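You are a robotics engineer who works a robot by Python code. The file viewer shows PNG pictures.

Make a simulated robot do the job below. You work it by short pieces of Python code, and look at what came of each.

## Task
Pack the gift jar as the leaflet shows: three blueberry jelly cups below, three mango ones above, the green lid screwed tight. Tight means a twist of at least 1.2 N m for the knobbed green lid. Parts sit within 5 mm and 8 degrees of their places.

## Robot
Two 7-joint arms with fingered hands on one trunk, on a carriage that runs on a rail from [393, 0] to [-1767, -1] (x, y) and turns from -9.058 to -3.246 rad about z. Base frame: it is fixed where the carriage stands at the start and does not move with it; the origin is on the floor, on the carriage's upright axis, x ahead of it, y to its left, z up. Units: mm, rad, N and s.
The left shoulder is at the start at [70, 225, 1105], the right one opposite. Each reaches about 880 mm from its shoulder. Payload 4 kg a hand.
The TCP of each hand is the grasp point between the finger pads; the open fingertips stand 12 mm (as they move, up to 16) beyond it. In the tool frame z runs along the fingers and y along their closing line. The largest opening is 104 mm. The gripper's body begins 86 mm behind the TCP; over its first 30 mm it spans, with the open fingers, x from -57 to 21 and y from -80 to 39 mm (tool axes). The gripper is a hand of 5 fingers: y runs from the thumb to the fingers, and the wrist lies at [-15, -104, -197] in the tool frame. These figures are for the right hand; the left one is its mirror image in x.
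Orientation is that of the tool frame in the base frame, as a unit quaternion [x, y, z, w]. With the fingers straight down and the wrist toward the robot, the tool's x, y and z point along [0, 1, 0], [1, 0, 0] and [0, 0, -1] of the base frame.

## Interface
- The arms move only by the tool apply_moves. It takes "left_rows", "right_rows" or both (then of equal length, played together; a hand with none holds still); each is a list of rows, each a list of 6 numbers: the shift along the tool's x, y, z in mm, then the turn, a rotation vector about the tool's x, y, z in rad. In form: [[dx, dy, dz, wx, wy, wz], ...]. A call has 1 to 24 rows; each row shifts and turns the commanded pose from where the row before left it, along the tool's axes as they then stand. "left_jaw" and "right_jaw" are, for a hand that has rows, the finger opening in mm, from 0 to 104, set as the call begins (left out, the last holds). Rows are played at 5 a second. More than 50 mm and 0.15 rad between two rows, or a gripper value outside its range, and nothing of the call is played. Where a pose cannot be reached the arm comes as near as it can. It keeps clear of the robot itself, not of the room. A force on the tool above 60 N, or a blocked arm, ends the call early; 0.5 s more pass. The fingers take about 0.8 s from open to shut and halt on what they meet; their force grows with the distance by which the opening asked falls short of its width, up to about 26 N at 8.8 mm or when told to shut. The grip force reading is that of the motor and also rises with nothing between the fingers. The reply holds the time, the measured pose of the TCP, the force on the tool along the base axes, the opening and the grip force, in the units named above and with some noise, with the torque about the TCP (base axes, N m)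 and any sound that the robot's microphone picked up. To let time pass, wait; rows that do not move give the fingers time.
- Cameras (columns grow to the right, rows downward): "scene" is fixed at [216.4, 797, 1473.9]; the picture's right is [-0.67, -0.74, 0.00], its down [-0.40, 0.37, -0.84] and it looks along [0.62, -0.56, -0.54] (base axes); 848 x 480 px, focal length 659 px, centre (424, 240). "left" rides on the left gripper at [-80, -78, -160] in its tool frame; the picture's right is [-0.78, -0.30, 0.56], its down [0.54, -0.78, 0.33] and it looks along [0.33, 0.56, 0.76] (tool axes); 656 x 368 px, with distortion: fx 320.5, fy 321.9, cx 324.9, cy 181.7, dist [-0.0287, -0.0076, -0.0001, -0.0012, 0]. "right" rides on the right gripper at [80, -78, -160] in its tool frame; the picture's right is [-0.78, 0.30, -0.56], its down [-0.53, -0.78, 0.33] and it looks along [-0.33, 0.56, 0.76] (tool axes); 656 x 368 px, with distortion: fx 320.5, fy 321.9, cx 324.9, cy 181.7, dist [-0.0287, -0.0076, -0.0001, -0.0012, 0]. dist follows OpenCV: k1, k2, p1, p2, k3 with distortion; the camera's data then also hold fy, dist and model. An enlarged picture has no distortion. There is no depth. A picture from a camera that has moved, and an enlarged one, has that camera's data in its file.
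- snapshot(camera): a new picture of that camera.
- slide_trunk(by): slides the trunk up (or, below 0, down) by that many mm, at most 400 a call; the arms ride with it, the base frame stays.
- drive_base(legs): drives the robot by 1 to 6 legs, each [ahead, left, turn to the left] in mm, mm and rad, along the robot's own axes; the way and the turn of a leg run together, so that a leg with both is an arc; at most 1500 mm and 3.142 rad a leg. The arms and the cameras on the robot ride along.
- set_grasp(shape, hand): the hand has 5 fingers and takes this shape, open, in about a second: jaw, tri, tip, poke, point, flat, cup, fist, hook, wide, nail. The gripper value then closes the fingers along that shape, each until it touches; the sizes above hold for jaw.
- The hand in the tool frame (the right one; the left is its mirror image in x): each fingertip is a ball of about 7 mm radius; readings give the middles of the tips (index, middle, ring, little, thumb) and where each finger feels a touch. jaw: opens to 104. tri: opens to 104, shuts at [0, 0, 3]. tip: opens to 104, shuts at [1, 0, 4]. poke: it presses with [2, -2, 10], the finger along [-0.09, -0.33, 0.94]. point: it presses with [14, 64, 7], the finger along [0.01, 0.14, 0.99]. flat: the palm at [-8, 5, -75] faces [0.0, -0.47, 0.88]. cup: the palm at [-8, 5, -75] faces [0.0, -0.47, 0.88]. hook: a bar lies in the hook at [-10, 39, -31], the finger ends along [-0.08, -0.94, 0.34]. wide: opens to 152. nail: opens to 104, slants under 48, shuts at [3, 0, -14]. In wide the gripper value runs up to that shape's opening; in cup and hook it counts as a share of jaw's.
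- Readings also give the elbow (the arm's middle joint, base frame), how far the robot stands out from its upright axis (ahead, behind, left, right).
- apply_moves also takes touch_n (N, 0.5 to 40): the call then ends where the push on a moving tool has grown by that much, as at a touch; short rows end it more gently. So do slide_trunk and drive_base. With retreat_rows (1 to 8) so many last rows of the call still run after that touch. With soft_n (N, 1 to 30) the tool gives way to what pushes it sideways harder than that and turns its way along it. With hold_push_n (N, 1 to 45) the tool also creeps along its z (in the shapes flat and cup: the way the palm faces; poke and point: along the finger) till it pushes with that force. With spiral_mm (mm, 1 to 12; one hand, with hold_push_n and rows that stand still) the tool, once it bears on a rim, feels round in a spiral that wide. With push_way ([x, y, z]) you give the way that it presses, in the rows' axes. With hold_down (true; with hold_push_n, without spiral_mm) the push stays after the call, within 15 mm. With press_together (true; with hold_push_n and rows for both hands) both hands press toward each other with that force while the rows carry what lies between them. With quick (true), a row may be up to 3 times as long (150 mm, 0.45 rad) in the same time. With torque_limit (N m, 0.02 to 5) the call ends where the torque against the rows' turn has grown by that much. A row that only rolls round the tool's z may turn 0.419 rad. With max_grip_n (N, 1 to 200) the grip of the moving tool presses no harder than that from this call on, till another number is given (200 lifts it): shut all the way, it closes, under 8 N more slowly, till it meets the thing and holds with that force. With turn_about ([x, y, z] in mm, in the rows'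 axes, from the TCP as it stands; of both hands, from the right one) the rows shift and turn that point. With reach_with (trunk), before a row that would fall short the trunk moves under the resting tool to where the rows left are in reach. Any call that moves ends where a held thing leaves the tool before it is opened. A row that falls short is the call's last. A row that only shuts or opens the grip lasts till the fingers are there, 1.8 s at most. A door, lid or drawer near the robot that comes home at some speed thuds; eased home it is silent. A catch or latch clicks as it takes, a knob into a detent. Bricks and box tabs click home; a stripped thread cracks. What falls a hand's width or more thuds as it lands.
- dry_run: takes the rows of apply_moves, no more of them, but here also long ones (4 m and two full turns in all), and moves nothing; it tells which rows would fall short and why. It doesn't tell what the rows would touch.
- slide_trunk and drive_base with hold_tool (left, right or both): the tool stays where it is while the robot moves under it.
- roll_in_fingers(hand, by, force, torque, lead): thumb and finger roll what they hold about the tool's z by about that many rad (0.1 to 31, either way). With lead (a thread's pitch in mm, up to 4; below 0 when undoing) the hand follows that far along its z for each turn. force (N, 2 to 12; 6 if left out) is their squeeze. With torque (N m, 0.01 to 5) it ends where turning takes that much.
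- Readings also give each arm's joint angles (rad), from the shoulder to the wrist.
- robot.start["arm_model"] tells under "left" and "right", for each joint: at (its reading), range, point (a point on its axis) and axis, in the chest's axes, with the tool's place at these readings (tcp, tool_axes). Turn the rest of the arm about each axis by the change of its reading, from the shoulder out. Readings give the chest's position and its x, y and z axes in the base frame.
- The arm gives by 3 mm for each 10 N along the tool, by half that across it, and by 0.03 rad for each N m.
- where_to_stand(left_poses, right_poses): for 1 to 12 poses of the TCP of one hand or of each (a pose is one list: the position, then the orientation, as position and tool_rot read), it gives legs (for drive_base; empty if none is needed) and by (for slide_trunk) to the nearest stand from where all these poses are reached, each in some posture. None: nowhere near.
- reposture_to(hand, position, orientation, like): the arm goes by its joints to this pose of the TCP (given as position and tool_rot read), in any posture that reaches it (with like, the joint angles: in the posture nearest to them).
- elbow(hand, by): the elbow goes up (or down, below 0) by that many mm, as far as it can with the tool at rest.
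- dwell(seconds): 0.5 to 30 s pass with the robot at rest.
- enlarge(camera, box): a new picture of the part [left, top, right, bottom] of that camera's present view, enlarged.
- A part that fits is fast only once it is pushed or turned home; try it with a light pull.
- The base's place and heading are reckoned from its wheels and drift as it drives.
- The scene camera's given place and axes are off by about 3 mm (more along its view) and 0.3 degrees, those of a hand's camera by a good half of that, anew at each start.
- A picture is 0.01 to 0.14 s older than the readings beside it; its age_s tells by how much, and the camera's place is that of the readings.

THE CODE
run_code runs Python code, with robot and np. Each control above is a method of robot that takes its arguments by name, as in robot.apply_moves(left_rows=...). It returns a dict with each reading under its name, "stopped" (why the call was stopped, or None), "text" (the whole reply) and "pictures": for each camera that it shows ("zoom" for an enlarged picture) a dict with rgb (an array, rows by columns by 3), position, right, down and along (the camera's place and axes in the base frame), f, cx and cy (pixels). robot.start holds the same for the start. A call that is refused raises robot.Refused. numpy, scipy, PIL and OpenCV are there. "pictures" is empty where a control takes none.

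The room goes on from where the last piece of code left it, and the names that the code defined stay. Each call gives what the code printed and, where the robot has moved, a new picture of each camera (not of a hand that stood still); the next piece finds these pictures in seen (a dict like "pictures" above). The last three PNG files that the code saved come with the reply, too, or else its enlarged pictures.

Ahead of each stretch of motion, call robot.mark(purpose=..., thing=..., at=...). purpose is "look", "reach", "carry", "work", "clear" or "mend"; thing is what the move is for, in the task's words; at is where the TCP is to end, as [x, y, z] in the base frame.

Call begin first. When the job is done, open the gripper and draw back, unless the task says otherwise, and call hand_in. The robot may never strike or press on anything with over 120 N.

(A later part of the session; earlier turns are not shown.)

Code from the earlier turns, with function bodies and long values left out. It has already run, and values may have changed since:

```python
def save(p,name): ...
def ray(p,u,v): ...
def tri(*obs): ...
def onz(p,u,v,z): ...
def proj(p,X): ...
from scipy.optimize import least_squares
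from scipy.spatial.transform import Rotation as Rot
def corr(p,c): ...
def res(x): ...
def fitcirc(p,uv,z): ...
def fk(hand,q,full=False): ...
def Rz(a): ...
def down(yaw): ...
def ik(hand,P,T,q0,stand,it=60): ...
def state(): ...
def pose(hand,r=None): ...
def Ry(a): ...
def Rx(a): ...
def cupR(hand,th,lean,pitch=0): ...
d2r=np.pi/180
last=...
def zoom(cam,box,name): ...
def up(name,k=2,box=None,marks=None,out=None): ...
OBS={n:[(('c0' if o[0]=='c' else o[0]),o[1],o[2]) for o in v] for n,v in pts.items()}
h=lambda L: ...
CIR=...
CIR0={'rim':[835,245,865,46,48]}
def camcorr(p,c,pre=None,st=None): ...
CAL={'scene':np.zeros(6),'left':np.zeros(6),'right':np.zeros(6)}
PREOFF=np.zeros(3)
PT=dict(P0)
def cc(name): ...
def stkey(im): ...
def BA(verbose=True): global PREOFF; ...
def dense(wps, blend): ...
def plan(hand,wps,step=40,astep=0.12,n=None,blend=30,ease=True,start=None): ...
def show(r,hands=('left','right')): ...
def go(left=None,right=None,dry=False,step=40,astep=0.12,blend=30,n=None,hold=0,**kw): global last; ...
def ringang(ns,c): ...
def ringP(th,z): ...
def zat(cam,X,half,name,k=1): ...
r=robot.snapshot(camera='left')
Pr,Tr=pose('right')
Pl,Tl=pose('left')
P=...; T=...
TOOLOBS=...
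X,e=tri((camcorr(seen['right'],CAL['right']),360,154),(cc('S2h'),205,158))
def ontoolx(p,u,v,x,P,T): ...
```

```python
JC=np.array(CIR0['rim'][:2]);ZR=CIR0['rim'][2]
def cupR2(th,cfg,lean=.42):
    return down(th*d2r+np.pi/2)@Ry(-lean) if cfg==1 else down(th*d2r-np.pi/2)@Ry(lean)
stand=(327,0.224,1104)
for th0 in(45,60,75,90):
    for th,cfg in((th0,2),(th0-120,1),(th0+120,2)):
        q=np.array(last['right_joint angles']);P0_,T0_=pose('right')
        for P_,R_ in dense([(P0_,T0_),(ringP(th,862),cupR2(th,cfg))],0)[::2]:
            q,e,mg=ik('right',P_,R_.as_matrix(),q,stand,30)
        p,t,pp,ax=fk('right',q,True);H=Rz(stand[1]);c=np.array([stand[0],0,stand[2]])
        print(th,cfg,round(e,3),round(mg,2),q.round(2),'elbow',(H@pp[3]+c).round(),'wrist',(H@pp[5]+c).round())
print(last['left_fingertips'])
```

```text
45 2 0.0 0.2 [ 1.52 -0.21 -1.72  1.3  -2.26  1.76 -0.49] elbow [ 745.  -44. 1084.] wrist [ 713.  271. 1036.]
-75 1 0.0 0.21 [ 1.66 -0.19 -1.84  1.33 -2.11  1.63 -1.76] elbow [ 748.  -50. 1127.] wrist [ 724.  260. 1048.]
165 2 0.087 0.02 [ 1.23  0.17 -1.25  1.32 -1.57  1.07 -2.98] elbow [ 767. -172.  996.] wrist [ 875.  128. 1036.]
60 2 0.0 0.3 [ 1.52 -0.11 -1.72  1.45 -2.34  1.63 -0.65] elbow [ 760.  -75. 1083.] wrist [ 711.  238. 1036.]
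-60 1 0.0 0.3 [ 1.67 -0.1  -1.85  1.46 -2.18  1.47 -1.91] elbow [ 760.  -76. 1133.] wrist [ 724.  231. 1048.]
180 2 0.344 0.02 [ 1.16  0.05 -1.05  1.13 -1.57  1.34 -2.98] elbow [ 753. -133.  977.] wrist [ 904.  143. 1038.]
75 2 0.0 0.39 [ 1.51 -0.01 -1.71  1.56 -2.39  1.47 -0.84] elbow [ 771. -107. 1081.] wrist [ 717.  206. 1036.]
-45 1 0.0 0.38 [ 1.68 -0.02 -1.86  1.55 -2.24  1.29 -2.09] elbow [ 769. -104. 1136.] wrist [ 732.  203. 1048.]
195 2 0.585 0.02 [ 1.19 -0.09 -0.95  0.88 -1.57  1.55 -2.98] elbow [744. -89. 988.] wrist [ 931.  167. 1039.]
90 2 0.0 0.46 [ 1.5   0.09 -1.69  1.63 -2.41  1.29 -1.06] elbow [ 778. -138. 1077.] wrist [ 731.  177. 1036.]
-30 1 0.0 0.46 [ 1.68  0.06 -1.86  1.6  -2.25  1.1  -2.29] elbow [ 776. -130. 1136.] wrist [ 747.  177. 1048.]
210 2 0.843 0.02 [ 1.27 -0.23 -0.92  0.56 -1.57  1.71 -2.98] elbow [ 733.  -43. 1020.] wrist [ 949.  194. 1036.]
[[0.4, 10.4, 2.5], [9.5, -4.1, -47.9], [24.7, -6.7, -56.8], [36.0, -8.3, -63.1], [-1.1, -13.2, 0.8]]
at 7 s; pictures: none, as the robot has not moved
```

```python
for th,cfg in((35,2),(155,2),(-85,1),(160,2),(165,2)):
    print(th);go(right=[(ringP(th,900)+[0,-100,30],cupR2(th,cfg)),(ringP(th,900),cupR2(th,cfg)),(ringP(th,862),cupR2(th,cfg))],dry=True)
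for th,cfg in((35,2),(155,2),(-85,1)):
  for P_end in (ringP(th,862),PT['b1'],PT['b2'],PT['b3'],PT['m1'],PT['m3']):
    q=np.array(last['right_joint angles']);P0_,T0_=pose('right')
    for P_,R_ in dense([(P0_,T0_),(P_end,cupR2(th,cfg))],0)[::2]:
        q,e,mg=ik('right',P_,R_.as_matrix(),q,stand,30)
    print(th,P_end.round(),round(e,3),round(mg,2),q.round(2))
```

```text
35
15 every row is in reach
right fingertips at the last pose, as now bent (base frame): [[874.0, 237.0, 857.0], [832.0, 248.0, 900.0], [815.0, 240.0, 902.0], [804.0, 233.0, 903.0], [840.0, 285.0, 858.0]]
155
16 every row is in reach
right fingertips at the last pose, as now bent (base frame): [[825.0, 283.0, 857.0], [838.0, 241.0, 900.0], [853.0, 230.0, 902.0], [864.0, 224.0, 903.0], [801.0, 230.0, 858.0]]
-85
10 every row is in reach
right fingertips at the last pose, as now bent (base frame): [[868.0, 222.0, 857.0], [834.0, 232.0, 908.0], [832.0, 221.0, 922.0], [832.0, 213.0, 932.0], [809.0, 218.0, 858.0]]
160
17 every row is in reach
right fingertips at the last pose, as now bent (base frame): [[822.0, 282.0, 857.0], [838.0, 241.0, 900.0], [854.0, 232.0, 902.0], [865.0, 227.0, 903.0], [802.0, 227.0, 858.0]]
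165
17 right hand would fall short: row 14, 16, 17 (row 14: joint 7 at its end (1 is at the shoulder); short by 30.0 mm and 0.017 rad; another posture of the arm reaches the last pose; with reach_with the robot looks for a place from which the rows are in reach)
right fingertips at the last pose, as now bent (base frame): [[819.0, 281.0, 857.0], [838.0, 241.0, 900.0], [855.0, 234.0, 902.0], [867.0, 229.0, 903.0], [804.0, 224.0, 858.0]]
35 [856. 261. 862.] 0.0 0.13 [ 1.52 -0.27 -1.73  1.18 -2.2   1.83 -0.39]
35 [848. 124. 811.] 0.0 0.14 [ 1.45  0.12 -1.8   1.71 -2.28  1.87 -0.21]
35 [788.  70. 811.] 0.0 0.06 [ 1.48  0.2  -1.87  2.01 -2.23  1.95  0.01]
35 [847. -38. 811.] 0.0 0.17 [ 1.46  0.6  -1.86  2.14 -2.41  1.83 -0.23]
35 [787. 124. 811.] 0.0 0.07 [ 1.47  0.06 -1.85  1.84 -2.19  1.94 -0.02]
35 [787. -38. 811.] 0.0 0.07 [ 1.47  0.54 -1.93  2.29 -2.36  1.94 -0.03]
155 [814. 257. 862.] 0.0 0.18 [ 1.41  0.24 -1.54  1.41 -1.51  0.81 -2.82]
155 [848. 124. 811.] 0.068 0.02 [ 1.13  0.54 -1.28  1.56 -1.57  0.94 -2.98]
155 [788.  70. 811.] 0.0 0.03 [ 1.43  0.77 -1.75  1.87 -1.43  0.62 -2.97]
155 [847. -38. 811.] 0.248 0.02 [ 0.73  0.81 -0.74  1.73 -1.57  1.24 -2.98]
155 [787. 124. 811.] 0.0 0.15 [ 1.41  0.61 -1.73  1.78 -1.51  0.63 -2.85]
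155 [787. -38. 811.] 0.156 0.02 [ 0.69  0.94 -0.83  1.96 -1.57  1.1  -2.98]
-85 [838. 222. 862.] 0.0 0.15 [ 1.64 -0.25 -1.84  1.23 -2.05  1.72 -1.67]
-85 [848. 124. 811.] 0.0 0.32 [ 1.59  0.03 -1.92  1.57 -2.15  1.69 -1.54]
-85 [788.  70. 811.] 0.0 0.22 [ 1.61  0.13 -1.94  1.89 -2.14  1.79 -1.34]
-85 [847. -38. 811.] 0.0 0.35 [ 1.65  0.48 -2.01  2.03 -2.28  1.66 -1.5 ]
-85 [787. 124. 811.] 0.0 0.23 [ 1.6  -0.02 -1.92  1.71 -2.11  1.78 -1.38]
-85 [787. -38. 811.] 0.001 0.23 [ 1.64  0.44 -2.02  2.19 -2.26  1.77 -1.33]
at 7 s; pictures: scene
```

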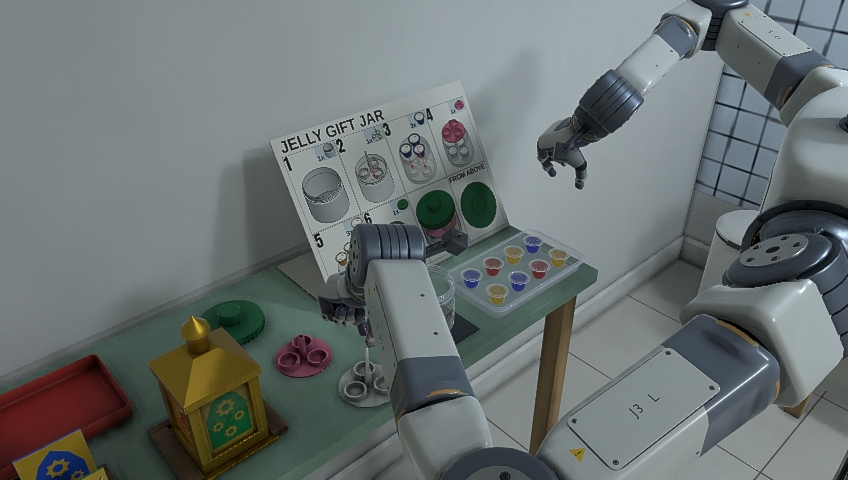

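```python
WC=(PT['wr0']+PT['wr1']+PT['wr2'])/3;print(WC,PT['wt'])
tgt=np.array([783.6,399.6,847.0])
robot.mark(purpose='reach',thing='white holder',at=tgt.tolist())
r=go(left=[(tgt,down(-0.2))],step=12,left_jaw=32)
zat('left',[783.5,399,835],110,'L3w',2)
zat('scene',[783.5,399,840],60,'S3w')
```

```text
[783.3648 399.9483 792.4226] [783.5776 399.2822 854.0581]
t 8.3 stopped None
left pos [782.9, 398.6, 846.8] F [-0.2, -0.1, -0.4] M [-0.02, 0.01, -0.01] gap 31.6 grip 0.0 q [0.906, 1.19, -0.962, 1.979, 1.147, -1.031, 0.332] tips [0.1, 22.8, 4.0] [0.4, -24.0, 3.1]
  > left joints allow a turn about the tool's z of: [3.142, -2.443]
left miss [-0.7 -1.  -0.2] [ 0.008 -0.001  0.003]
at 8 s; pictures: scene, left, L3w.png, S3w.png
```

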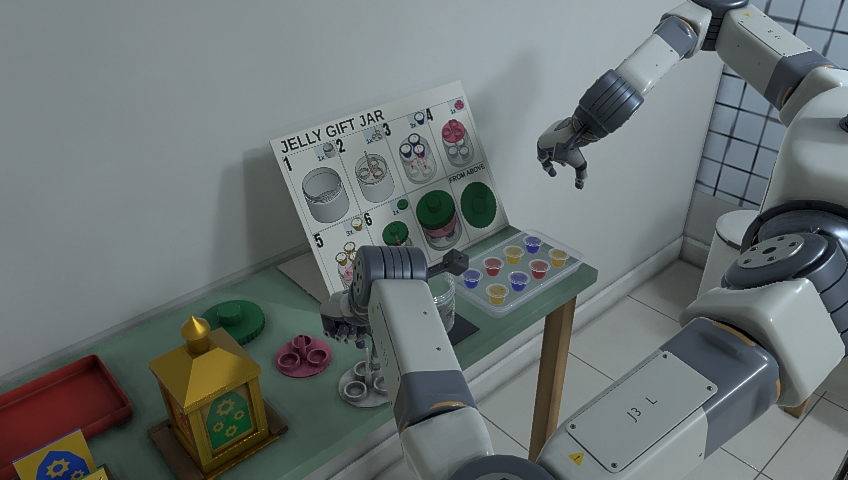

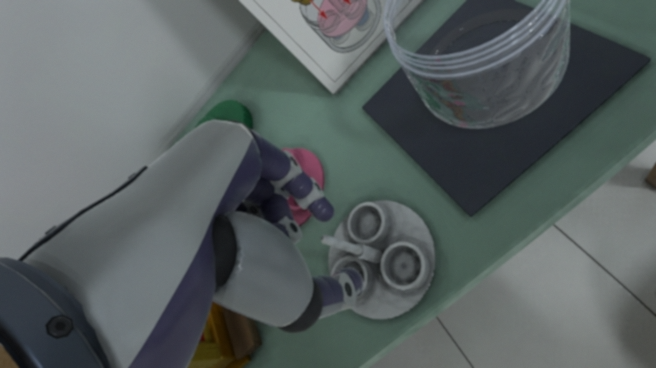

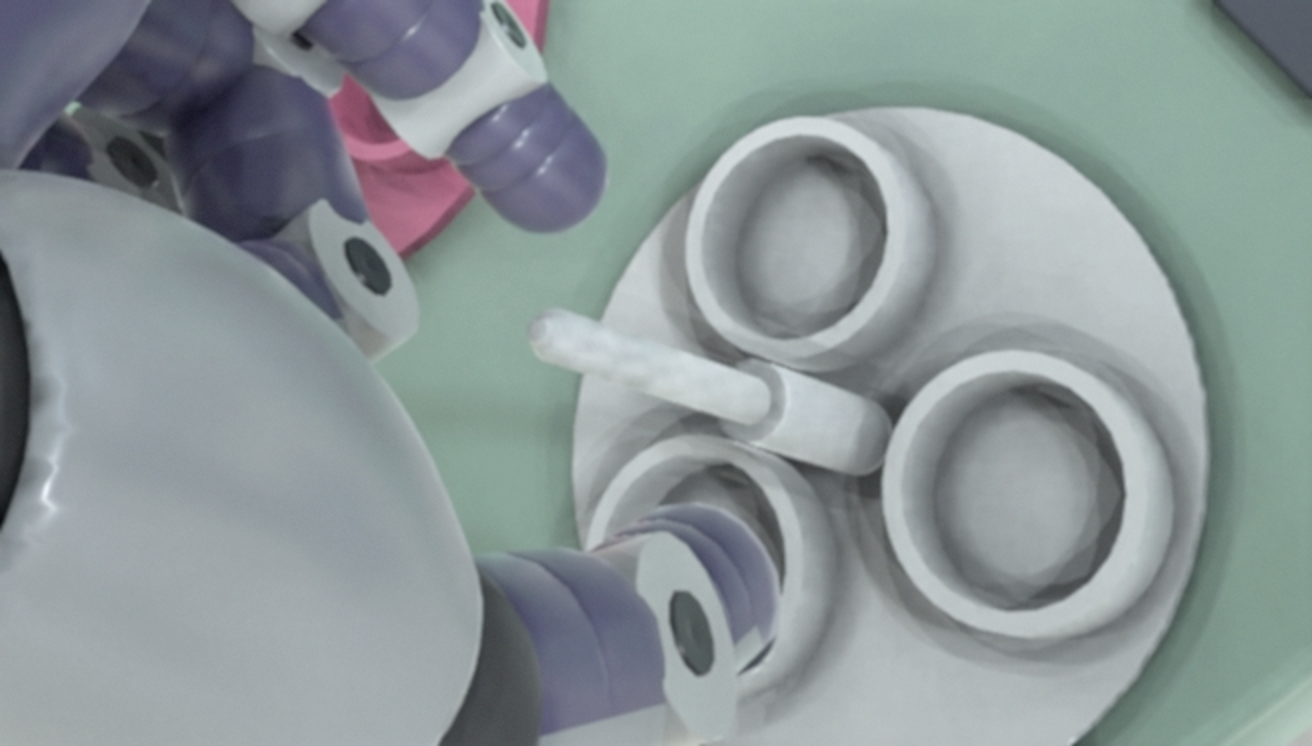

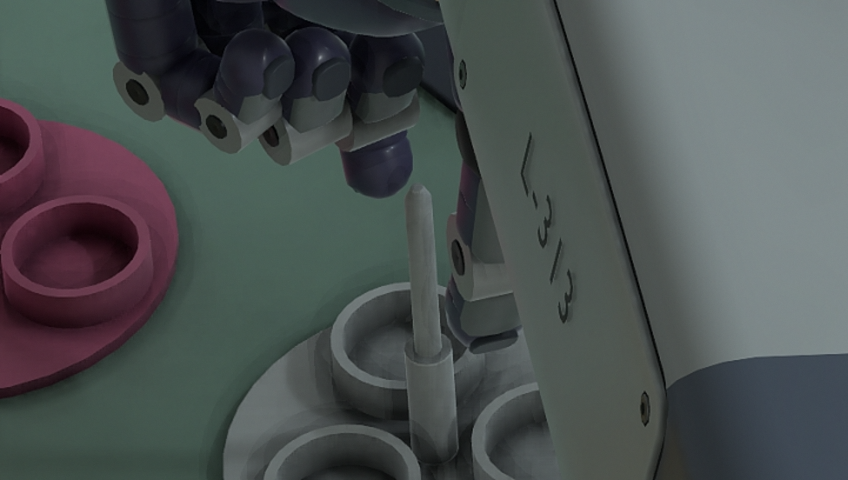

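```python
Pl,Tl=pose('left')
X,e=tri((cc('L3w'),270,167),(cc('S3w'),418,187));print(X,e,(Tl.T@(X-Pl)).round(1))
X,e=tri((cc('L3w'),273.5,86),(cc('S3w'),380,166));print(X,e,(Tl.T@(X-Pl)).round(1))
X,e=tri((cc('L3w'),374,201),(cc('S3w'),429,351));print('shoulder',X,e,(Tl.T@(X-Pl)).round(1))
print(proj(cc('L3w'),[Pl+Tl@np.array(last['left_fingertips'][i]) for i in(0,4)]),proj(cc('S3w'),[Pl+Tl@np.array(last['left_fingertips'][i]) for i in(0,4)]))
```

```text
[784.  399.5 854.1] [0.3, 0.3] [ 1.2  0.9 -7.3]
[804.8 394.  842.8] [0.6, 0.6] [-0.3 22.4  4. ]
shoulder [784.4 399.8 810.5] [0.8, 0.8] [ 1.2  1.3 36.3]
[[273.9781  86.8951]
 [344.4506 291.7469]] [[375.7668 163.4517]
 [480.2114 299.7753]]
at 8 s; pictures: none, as the robot has not moved
```

```python
last=robot.apply_moves(left_rows=[[0.9,1.2,0,0,0,0],[0]*6,[0]*6],left_jaw=0,max_grip_n=12);show(last,['left'])
zat('left',[783.5,399,835],110,'L4w',2)
zat('scene',[783.5,399,840],60,'S4w')
```

```text
t 9.3 stopped None
left pos [784.1, 399.4, 847.8] F [0.1, 0.0, -0.2] M [0.0, 0.01, 0.01] gap 4.9 grip 0.1 q [0.909, 1.19, -0.962, 1.977, 1.15, -1.033, 0.328] tips [-0.7, 11.2, 4.8] [0.6, -9.2, 3.3]
  > left_mean force: [0.0, 0.16, -0.02]
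  > right_mean force: [-0.35, 0.14, 0.23]
  > left joints allow a turn about the tool's z of: [3.142, -2.618]
at 9 s; pictures: scene, left, L4w.png, S4w.png
```

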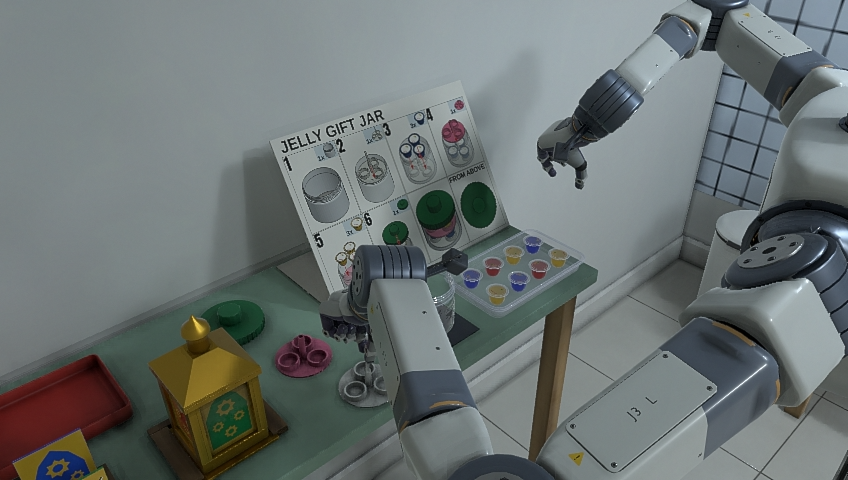

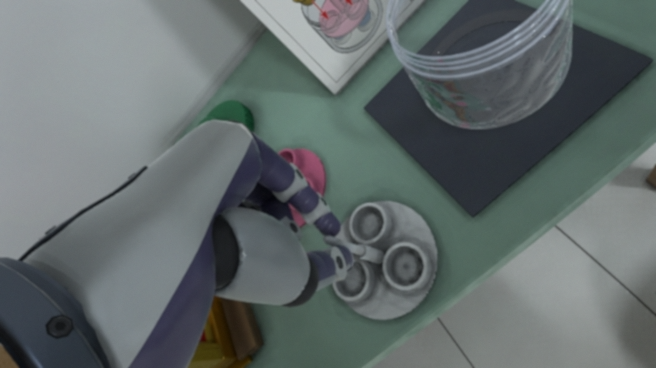

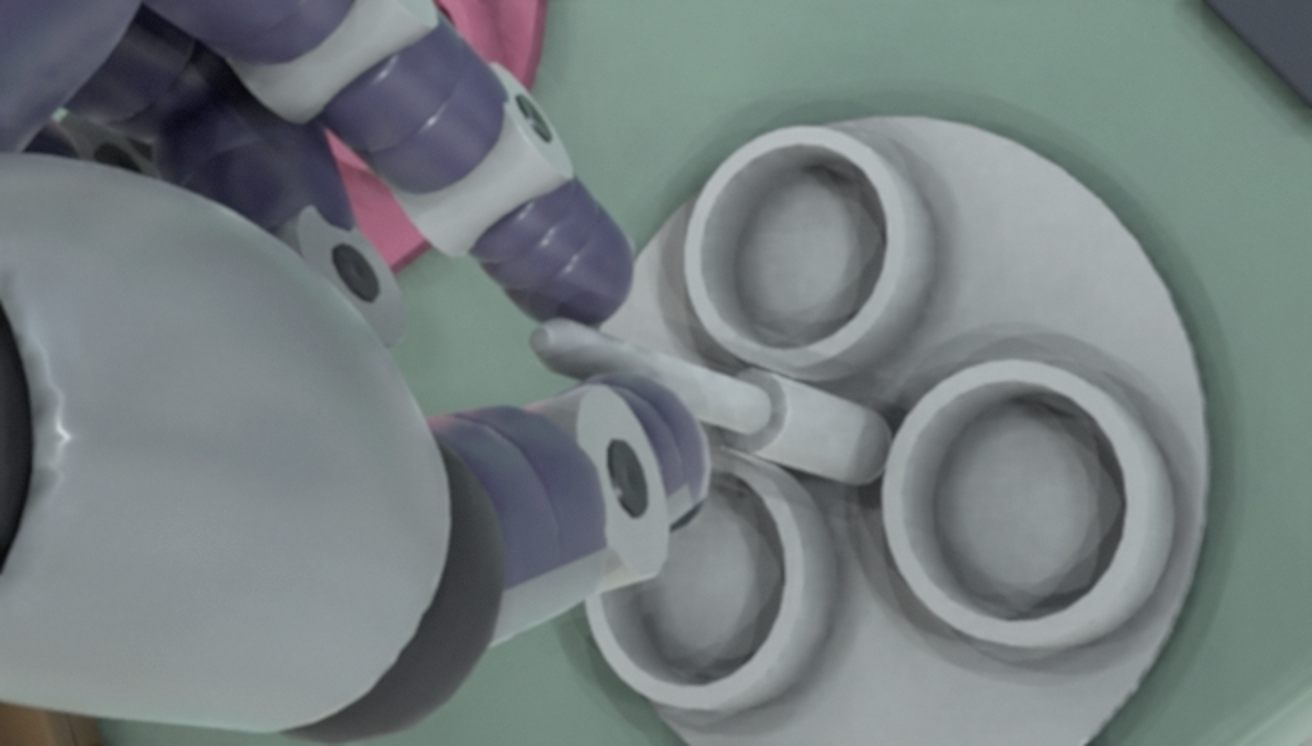

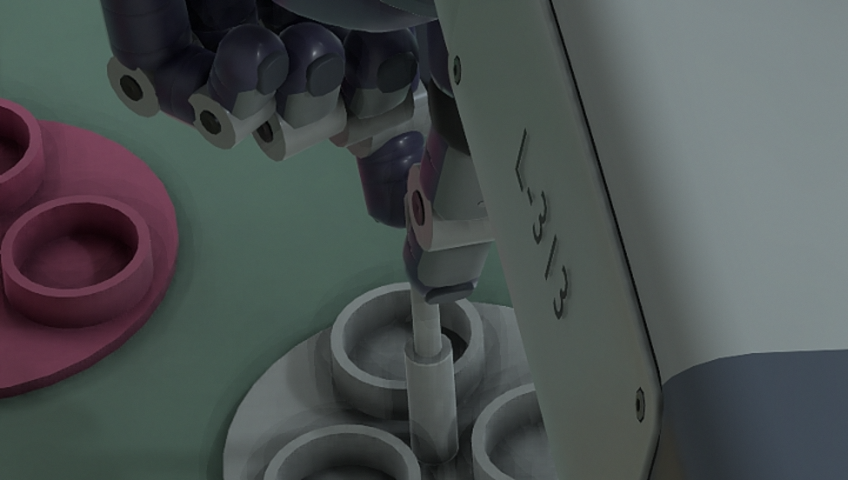

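```python
last=robot.apply_moves(left_rows=[[0]*6,[0]*6],left_jaw=0,max_grip_n=12);show(last,['left'])
Pl,Tl=pose('left');WG=(Pl.copy(),Tl.copy())
if last['left_gripper_force']>4:
    yawW=-0.2+60.3*d2r
    robot.mark(purpose='carry',thing='white holder',at=[JC[0],JC[1],850])
    go(left=[(Pl+[0,0,60],down(-0.2)),([795,370,955],down(0.0)),([JC[0],JC[1],955],down(yawW)),([JC[0],JC[1],943],down(yawW))],step=35,blend=25)
    zat('left',[JC[0],JC[1],870],170,'L5w',2)
    zat('scene',[JC[0],JC[1],880],70,'S5w')
```

```text
t 10.3 stopped None
left pos [784.1, 399.4, 847.8] F [0.3, 0.3, 0.1] M [-0.02, -0.02, -0.01] gap 1.7 grip 12.2 q [0.909, 1.19, -0.962, 1.977, 1.15, -1.033, 0.328] tips [-1.9, 8.3, 4.2] [0.8, -5.8, 3.3]
  > left_mean force: [0.23, 0.0, 0.11]
  > left_touch: [[0.0, 3.8, 4.0], -, -, -, [0.9, -1.0, 2.9]]
  > right_mean force: [-0.14, 0.12, -0.23]
  > left joints allow a turn about the tool's z of: [3.142, -2.618]
t 13.2 stopped None
left pos [835.5, 246.1, 944.2] F [0.1, 0.5, 0.2] M [0.05, -0.01, 0.0] gap 1.1 grip 12.4 q [1.431, 0.524, -1.293, 1.906, 0.874, -2.007, 1.765] tips [-1.0, 9.3, 4.0] [0.7, -6.1, 3.0]
  > left_touch: [[-1.1, 4.9, 4.2], -, -, -, [-0.7, 0.0, 3.7]]
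  > left joints allow a turn about the tool's z of: [4.363, -1.745]
left miss [-0.3 -0.4  1.2] [-0.002  0.005 -0.001]
at 13 s; pictures: scene, left, L5w.png, S5w.png
```

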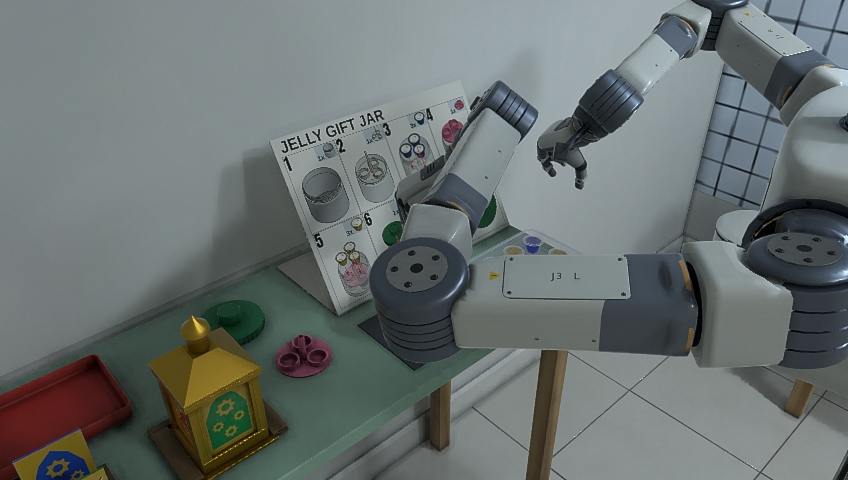

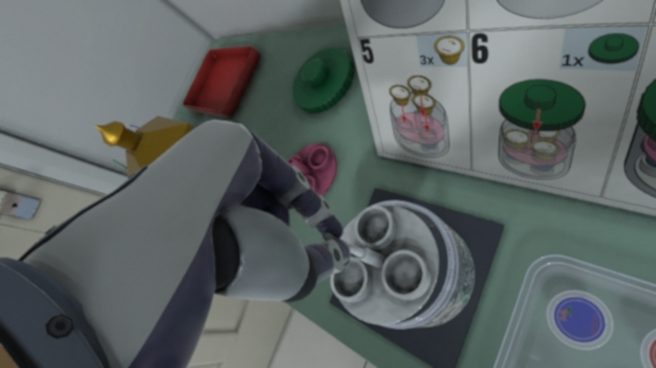

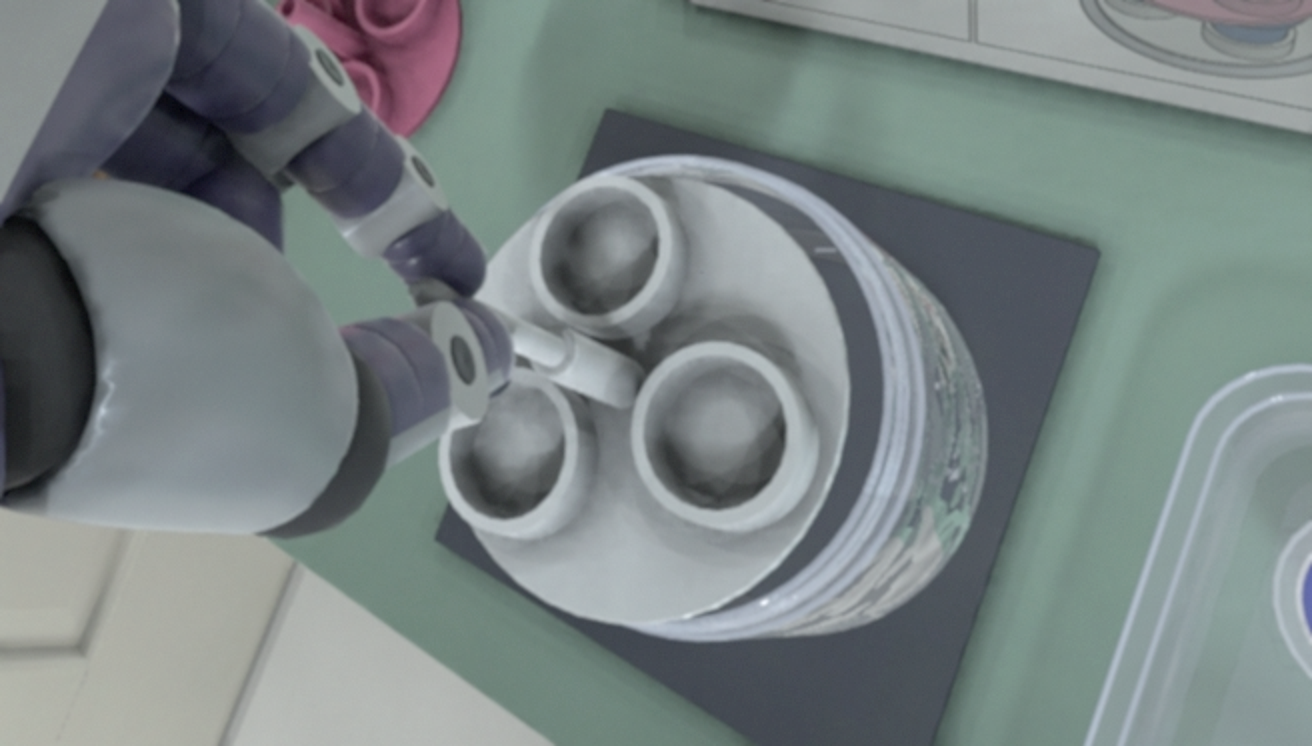

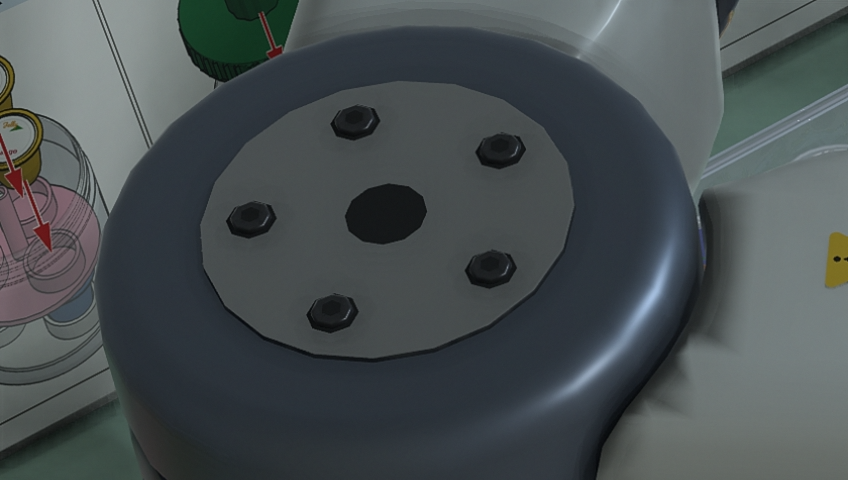

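```python
OBS['mfl']+=[('L5w',303.5,54.5)];OBS['mfr']+=[('L5w',549.5,125.5)];OBS['mnl']+=[('L5w',218,269.5)]
OBS['wt']+=[('L3w',270,167)];OBS['wr1']+=[('L3w',509,243)];OBS['wr2']+=[('L3w',397,117)]
CIR['rim']+=[('L5w',0,h([(882,400),(874,320),(845,255),(872,470),(835,538),(790,578)]))]
BA(False);print(CIR0,CAL,PT['mfl'],PT['wt'])
JC=np.array(CIR0['rim'][:2]);ZR=CIR0['rim'][2]
def fit_holder(im,ringuv,angs,pinch,hp,extra=()):
    p=cc(im)
    def model(x):
        R=Rot.from_rotvec([x[3],x[4],0]).as_matrix()@Rz(x[5]);return x[:3],R
    def f(x):
        c,R=model(x);r=[]
        for uv,a in zip(ringuv,angs):
            r+=list((proj(p,c+R@[24.6*np.cos(a*d2r),24.6*np.sin(a*d2r),12.2])[0]-uv))
        for uv,zz in extra: r+=list((proj(p,c+R@[0,0,zz])[0]-uv)/2)
        r+=list((c+R@[0,0,hp]-pinch)/[.5,.5,.7])
        return r
    s=least_squares(f,np.r_[pinch-[0,0,hp],0,0,0]);print('res',s.fun.round(1));return s.x
Pl,Tl=pose('left')
x=fit_holder('L5w',h([(598,251),(716,429),(509,456)]),[35,-85,155],Pl+Tl@[-0.6,2,3.7],844.1-780.3)
print(x[:3],x[3:]/d2r,'jar',JC,ZR)
```

```text
{'rim': array([835.3099, 246.0647, 864.938 ,  46.133 ,  46.854 ])} {'scene': array([-0.389 , -0.0331,  0.871 ,  0.0028, -0.0071,  0.    ]), 'left': array([ 0.3947,  1.0022,  2.869 , -0.0008, -0.0015,  0.0022]), 'right': array([-0.7492, -0.4891, -0.5382, -0.0012, -0.0011, -0.0004])} [901.2006 330.2686 782.3329] [783.5723 398.4147 854.5055]
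res [ 0.3  1.9  0.2 -0.9 -0.3 -1.2 -0.6 -0.2  0.4]
[830.8277 242.8143 877.4301] [-3.8766  5.5285 -4.8917] jar [835.3099 246.0647] 864.9380009988207
at 13 s; pictures: none, as the robot has not moved
```

```python
def circ3(c,R,r,n=90): 
    a=np.linspace(0,2*np.pi,n,endpoint=False);return c+np.c_[r*np.cos(a),r*np.sin(a),0*a]@R.T
# disc radius from the picture taken on the table
pz=cc('L3w');zt=PT['wr0'][2]-10
for dz in(-1,0,1): print(fitcirc(pz,h([(1208,430),(1180,300),(1100,185),(1000,122),(900,106),(1180,600),(1100,712),(574,450),(610,290)]),zt+dz),(PT['wr0']+PT['wr1']+PT['wr2'])/3)
def fit_holder2(im,ringuv,angs,pinch,hp,edge,rd,hd,x0,extra=()):
    p=cc(im)
    def f(x):
        c=x[:3];R=Rot.from_rotvec([x[3],x[4],0]).as_matrix()@Rz(x[5]);r=[]
        for uv,a in zip(ringuv,angs):
            r+=list((proj(p,c+R@[24.6*np.cos(a*d2r),24.6*np.sin(a*d2r),12.2])[0]-uv))
        for uv,zz in extra: r+=list((proj(p,c+R@[0,0,zz])[0]-uv)/1.5)
        for u,v in edge:
            o,d=ray(p,u,v);o=R.T@(o-c);d=R.T@d;X=o+d*(hd-o[2])/d[2];r.append((np.linalg.norm(X[:2])-rd)/0.35)
        r+=list((c+R@[0,0,hp]-pinch)/[.5,.5,.7])
        return r
    s=least_squares(f,x0);print('res',s.fun.round(1));return s.x
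edge=h([(849,385),(835,305),(790,232),(720,187),(835,470),(790,550),(720,605),(640,623),(560,606),(500,565)])
x=fit_holder2('L5w',h([(598,251),(716,429),(509,456)]),[35,-85,155],Pl+Tl@[-0.6,2,3.7],63.8,edge,43,2.2,x,extra=[((278,177),30.5)])
print(x[:3],x[3:]/d2r)
def overlay(im,curves,k=2):
    up(im,k,marks=np.vstack([proj(cc(im),c) for c in curves]),out='ov.png')
def holdercurves(x,angs=(35,-85,155)):
    c=x[:3];R=Rot.from_rotvec([x[3],x[4],0]).as_matrix()@Rz(x[5])
    return [circ3(c+R@[0,0,2.2],R,43)]+[circ3(c+R@[24.6*np.cos(a*d2r),24.6*np.sin(a*d2r),12.2],R,15.7,40) for a in angs]+[c+np.outer(np.linspace(0,74,20),R[:,2])]
overlay('L5w',holdercurves(x)+[circ3(np.r_[JC,ZR],np.eye(3),46.1)])
```

```text
(array([785.7, 399.1]), np.float64(43.7), np.float64(0.49)) [783.777  398.7669 792.4978]
(array([785.3, 398.8]), np.float64(43.5), np.float64(0.49)) [783.777  398.7669 792.4978]
(array([784.9, 398.5]), np.float64(43.3), np.float64(0.49)) [783.777  398.7669 792.4978]
res [ 0.   0.3  0.1 -1.8  0.1 -2.4  0.3 -1.7 -0.5  0.1  1.1  1.6 -0.7 -0.3 -0.  -0.8 -0.8  0.8 -1.8 -0.1  0.7]
[831.483  242.9837 877.489 ] [-3.7318  4.3573 -5.1522]
at 13 s; pictures: ov.png
```

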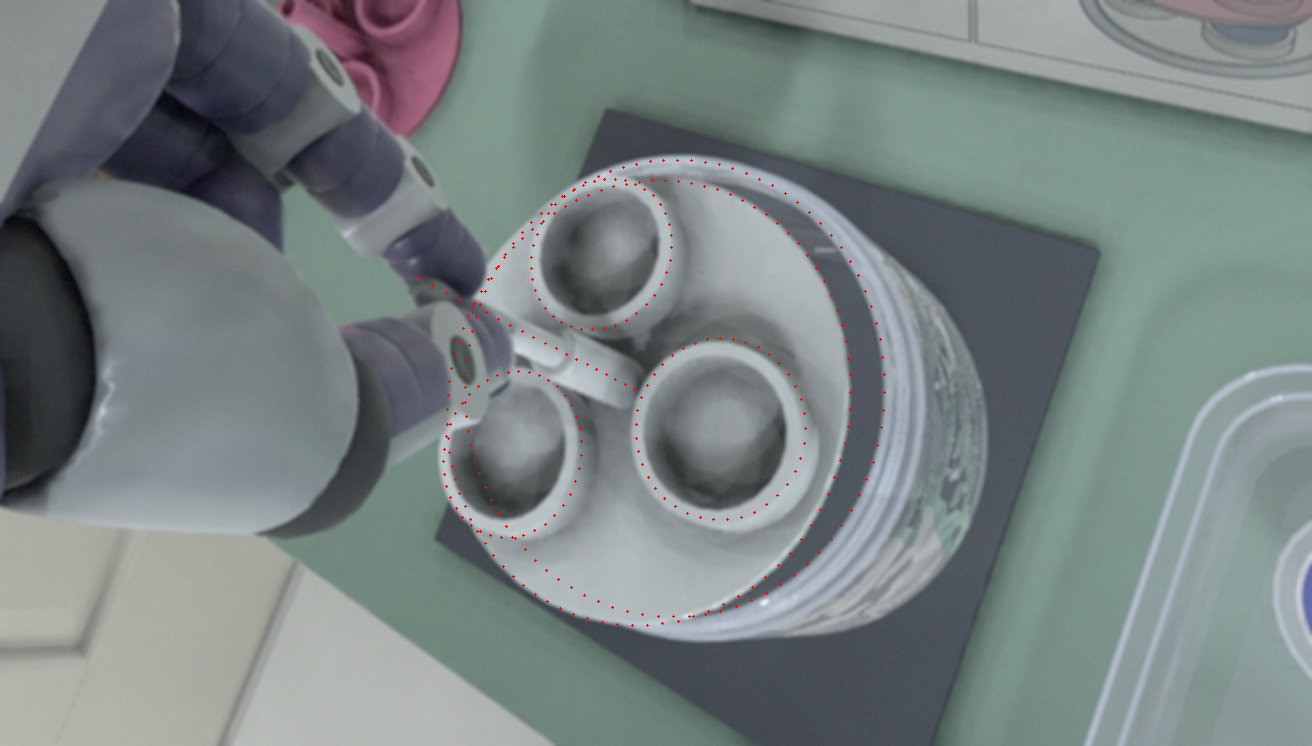

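```python
def toolfor(xh,hand_pose,c_t,yaw_t=0):
    P,T=hand_pose;R=Rot.from_rotvec([xh[3],xh[4],0]).as_matrix()@Rz(xh[5]);Rt=Rz(yaw_t)
    return np.array(c_t)+Rt@R.T@(P-xh[:3]), Rt@R.T@T
xw=x.copy();xw[:2]-=[0.3,0.1];HP=(Pl,Tl)
w1=toolfor(xw,HP,[*JC,872],-2*d2r);w2=toolfor(xw,HP,[*JC,850],0);w3=toolfor(xw,HP,[*JC,781],0)
print(w1[0],w3[0])
go(left=[w1,w2,w3],dry=True,step=10,astep=.05,blend=2)
```

```text
[834.6053 244.8852 938.9137] [834.6469 244.8613 847.9137]
13 every row is in reach
left fingertips at the last pose, as now bent (base frame): [[841.0, 252.0, 845.0], [823.0, 244.0, 906.0], [807.0, 251.0, 913.0], [797.0, 257.0, 917.0], [832.0, 240.0, 844.0]]
at 13 s; pictures: scene
```

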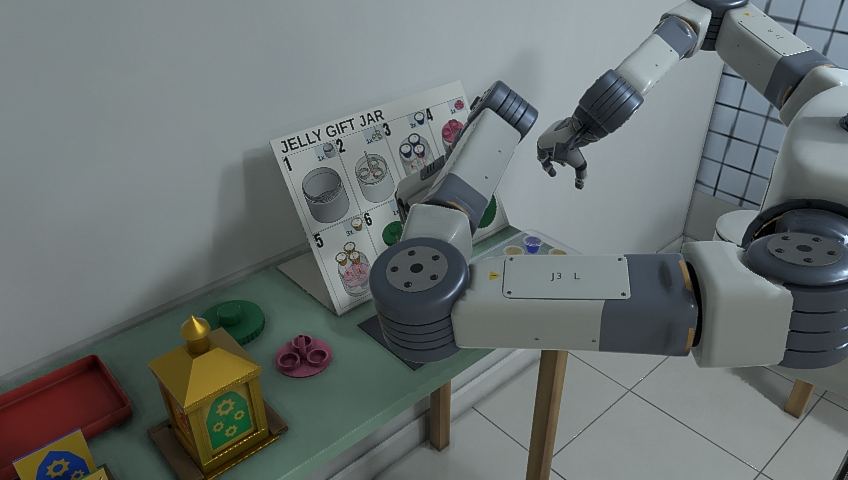

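```python
robot.mark(purpose='carry',thing='white holder',at=w3[0].round(1).tolist())
r=go(left=[w1,w2,w3],step=7,astep=.05,blend=2,touch_n=2.5)
zat('left',[JC[0],JC[1],820],170,'L6w',2)
```

```text
t 18.1 stopped stopped in row 17 (left hand): the force on the tool changed by as much as was asked; the commanded pose now lies on the row's line, as far along as the tool got
left pos [834.2, 245.9, 853.7] F [0.2, 0.2, 2.4] M [0.0, -0.03, 0.0] gap 2.4 grip 11.8 q [1.539, 0.492, -1.744, 1.904, 0.85, -1.798, 2.121] tips [-1.7, 8.6, 4.5] [-0.7, -5.3, 2.9]
  > left_touch: [[-1.9, 5.0, 3.9], -, -, -, [-0.6, 0.0, 3.2]]
  > left joints allow a turn about the tool's z of: [4.712, -1.047]
  > stopped in row 17 (left hand): the force on the tool changed by as much as was asked; the commanded pose now lies on the row's line, as far along as the tool got
left miss [-0.4  1.   5.8] [ 0.003 -0.    -0.002]
at 18 s; pictures: scene, left, L6w.png
```

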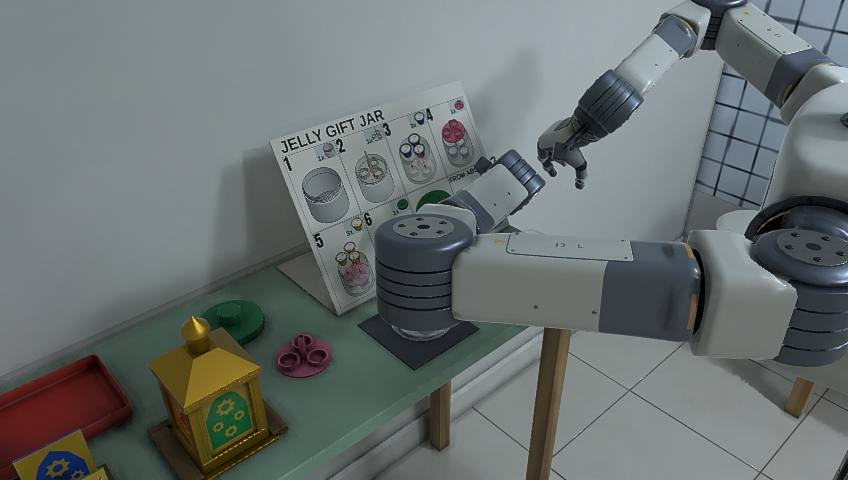

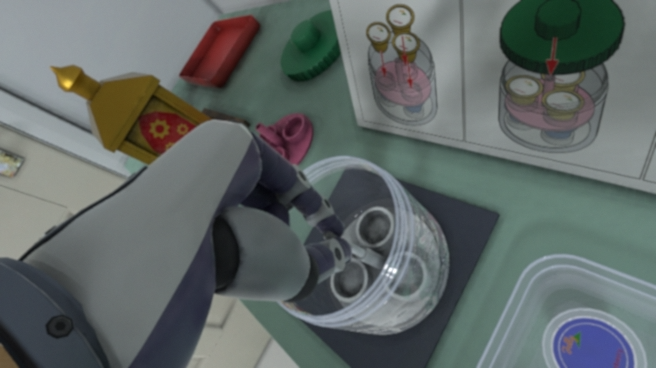

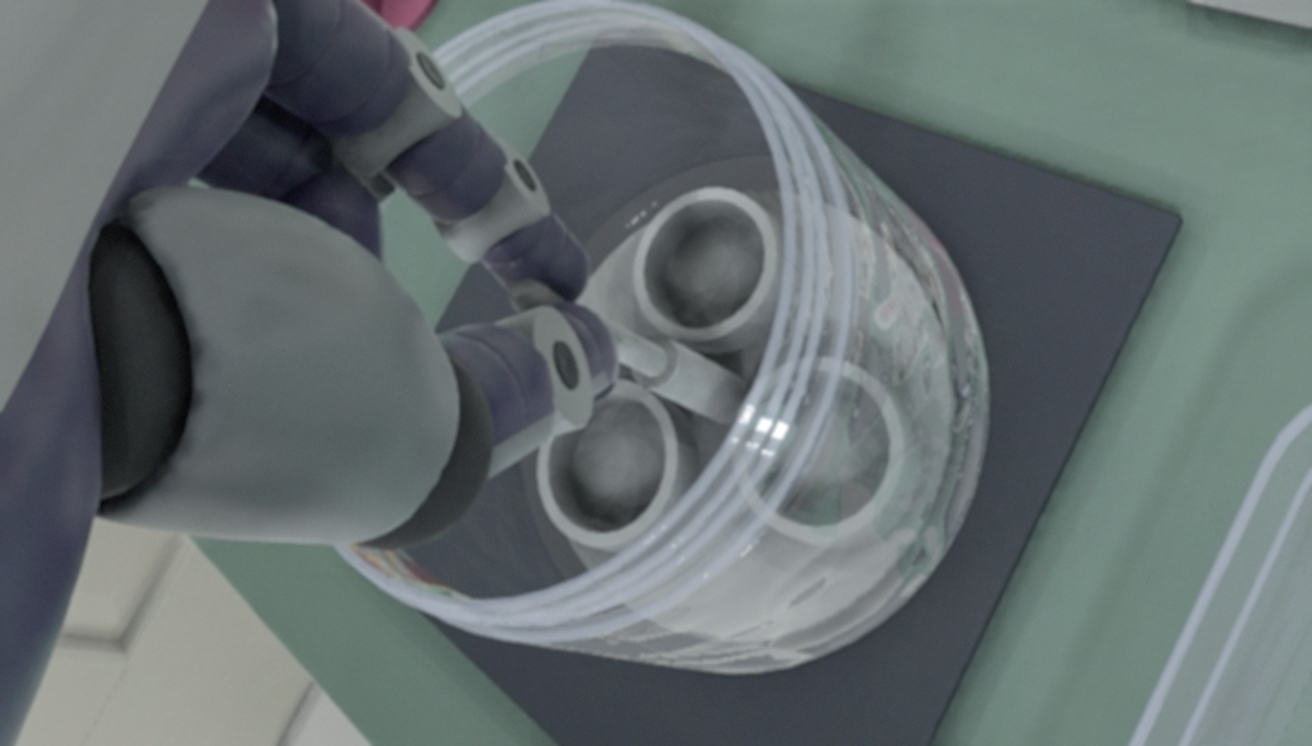

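```python
OBS['mfr']+=[('L6w',590.5,108.5)]
CIR['rim']+=[('L6w',0,h([(782,230),(768,150),(735,80),(770,350),(725,440),(660,520),(580,575),(500,597)]))]
BA(False);print(CIR0,CAL,PT['mfl'],PT['wt']);JC=np.array(CIR0['rim'][:2]);ZR=CIR0['rim'][2]
Pl,Tl=pose('left')
x=fit_holder2('L6w',h([(706,264),(820,451),(608,464)]),[35,-85,155],Pl+Tl@[-1.2,2.3,3.6],63.8,[],43,2.2,np.r_[JC,787,0,0,0],extra=[((328,181),30.5)])
print(x[:3],x[3:]/d2r)
overlay('L6w',holdercurves(x)+[circ3(np.r_[JC,ZR],np.eye(3),46.1)])
```

```text
{'rim': array([835.4195, 247.0481, 865.225 ,  45.9651,  47.0206])} {'scene': array([-1.0011,  0.0307,  0.0326,  0.003 , -0.007 ,  0.0002]), 'left': array([-0.3478,  1.8562,  3.2399,  0.0009, -0.0011,  0.0009]), 'right': array([-0.8546, -0.765 , -0.5791, -0.0012, -0.0008,  0.0002])} [901.5387 330.9412 782.4126] [783.7211 399.153  854.6296]
res [ 0.7  1.4 -1.4 -1.3  0.2 -0.4  1.1  0.3 -0.4 -0.5  0.4]
[835.4933 245.7666 786.8697] [-1.1274  0.9322 -2.7759]
at 18 s; pictures: ov.png
```

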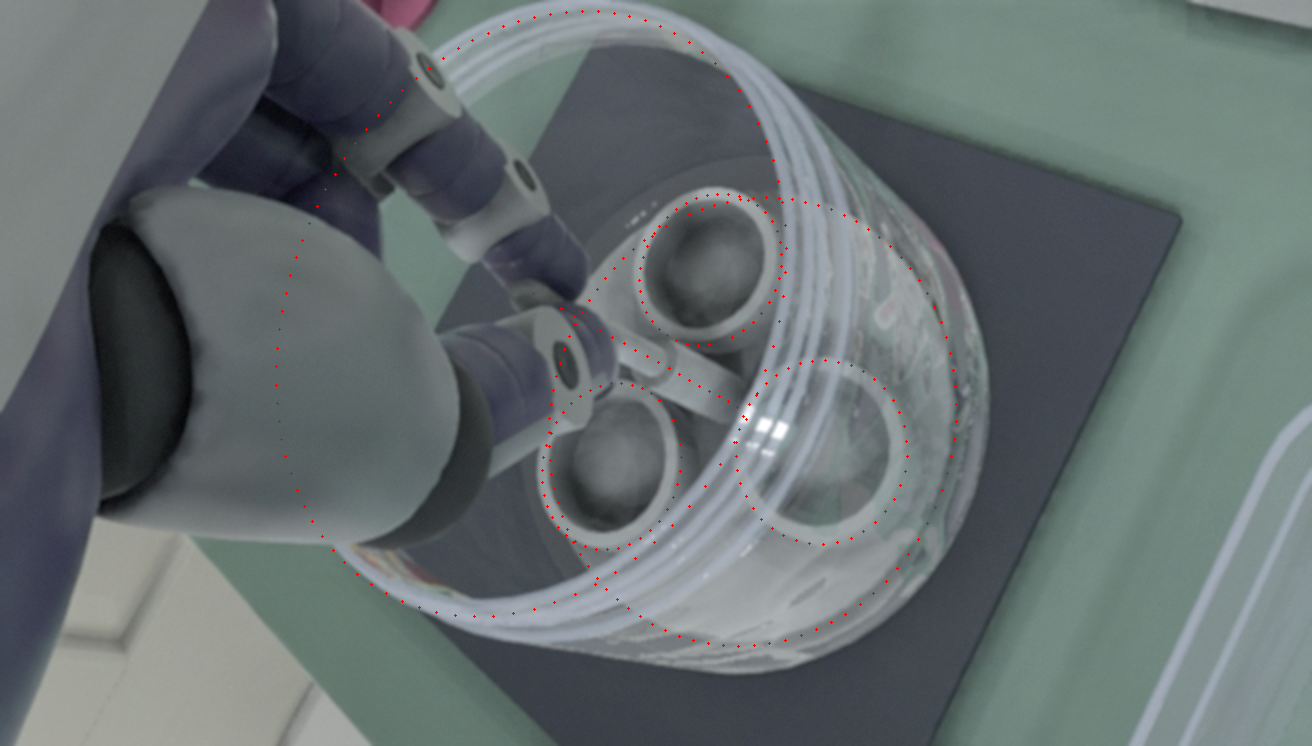

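```python
robot.mark(purpose='clear',thing='white holder',at=[897,450,900])
last=robot.apply_moves(left_rows=[[0]*6],left_jaw=24);show(last,['left'])
BALL=np.array([0.5,-0.3,3.7])
def cupgrasp(c,T,dz=0): return (np.array([c[0],c[1],c[2]+0.2+dz])-T@BALL,T)
T1=down(0.0)@Ry(-.42)
g=cupgrasp(PT['b3'],T1);print(g[0])
Pl,Tl=pose('left')
robot.mark(purpose='reach',thing='blueberry jelly cup',at=g[0].round(1).tolist())
r=go(left=[(Pl+[0,0,50],Tl),([870,340,915],down(0.2)),([897,450,900],down(-0.75))],right=[(g[0]+[0,0,45],T1),g],right_jaw=49,blend=20)
zat('right',PT['b3'],110,'R3',2)
zat('left',[*JC,835],110,'L7',2)
```

```text
t 19.6 stopped None
left pos [834.8, 246.4, 853.3] F [0.0, -0.9, -0.6] M [0.02, -0.01, 0.0] gap 24.8 grip 0.1 q [1.539, 0.494, -1.745, 1.904, 0.85, -1.796, 2.121] tips [-0.2, 19.0, 3.6] [0.1, -19.5, 3.4]
  > left_mean force: [0.06, 0.01, 0.46]
  > right_mean force: [0.13, 0.04, 0.1]
  > left joints allow a turn about the tool's z of: [4.712, -1.047]
[847.8819 -36.6726 814.7121]
t 23.6 stopped None
left pos [894.5, 449.2, 900.8] F [0.0, 0.1, 0.5] M [-0.02, 0.0, -0.01] gap 24.8 grip 0.1 q [1.499, 0.908, -1.485, 1.201, 1.97, -1.091, -0.794] tips [-0.2, 19.0, 3.6] [0.1, -19.5, 3.4]
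right pos [849.0, -36.2, 816.6] F [-1.8, -0.3, 4.2] M [-0.01, -0.18, -0.03] gap 47.8 grip 0.1 q [1.669, 0.449, -2.018, 1.991, -2.225, 1.686, -1.429] tips [-0.9, 30.2, 4.0] [0.0, -31.9, 2.6]
  > right_touch: [[1.8, 32.6, 11.3], -, -, -, -]
  > left joints allow a turn about the tool's z of: [0.873, -3.491]
  > right joints allow a turn about the tool's z of: [4.887, -1.222]
left miss [-2.5 -0.8  0.8] [-0.008 -0.008 -0.002]
right miss [1.1 0.5 1.9] [ 0.003 -0.007  0.001]
at 24 s; pictures: scene, right, left, R3.png, L7.png
```

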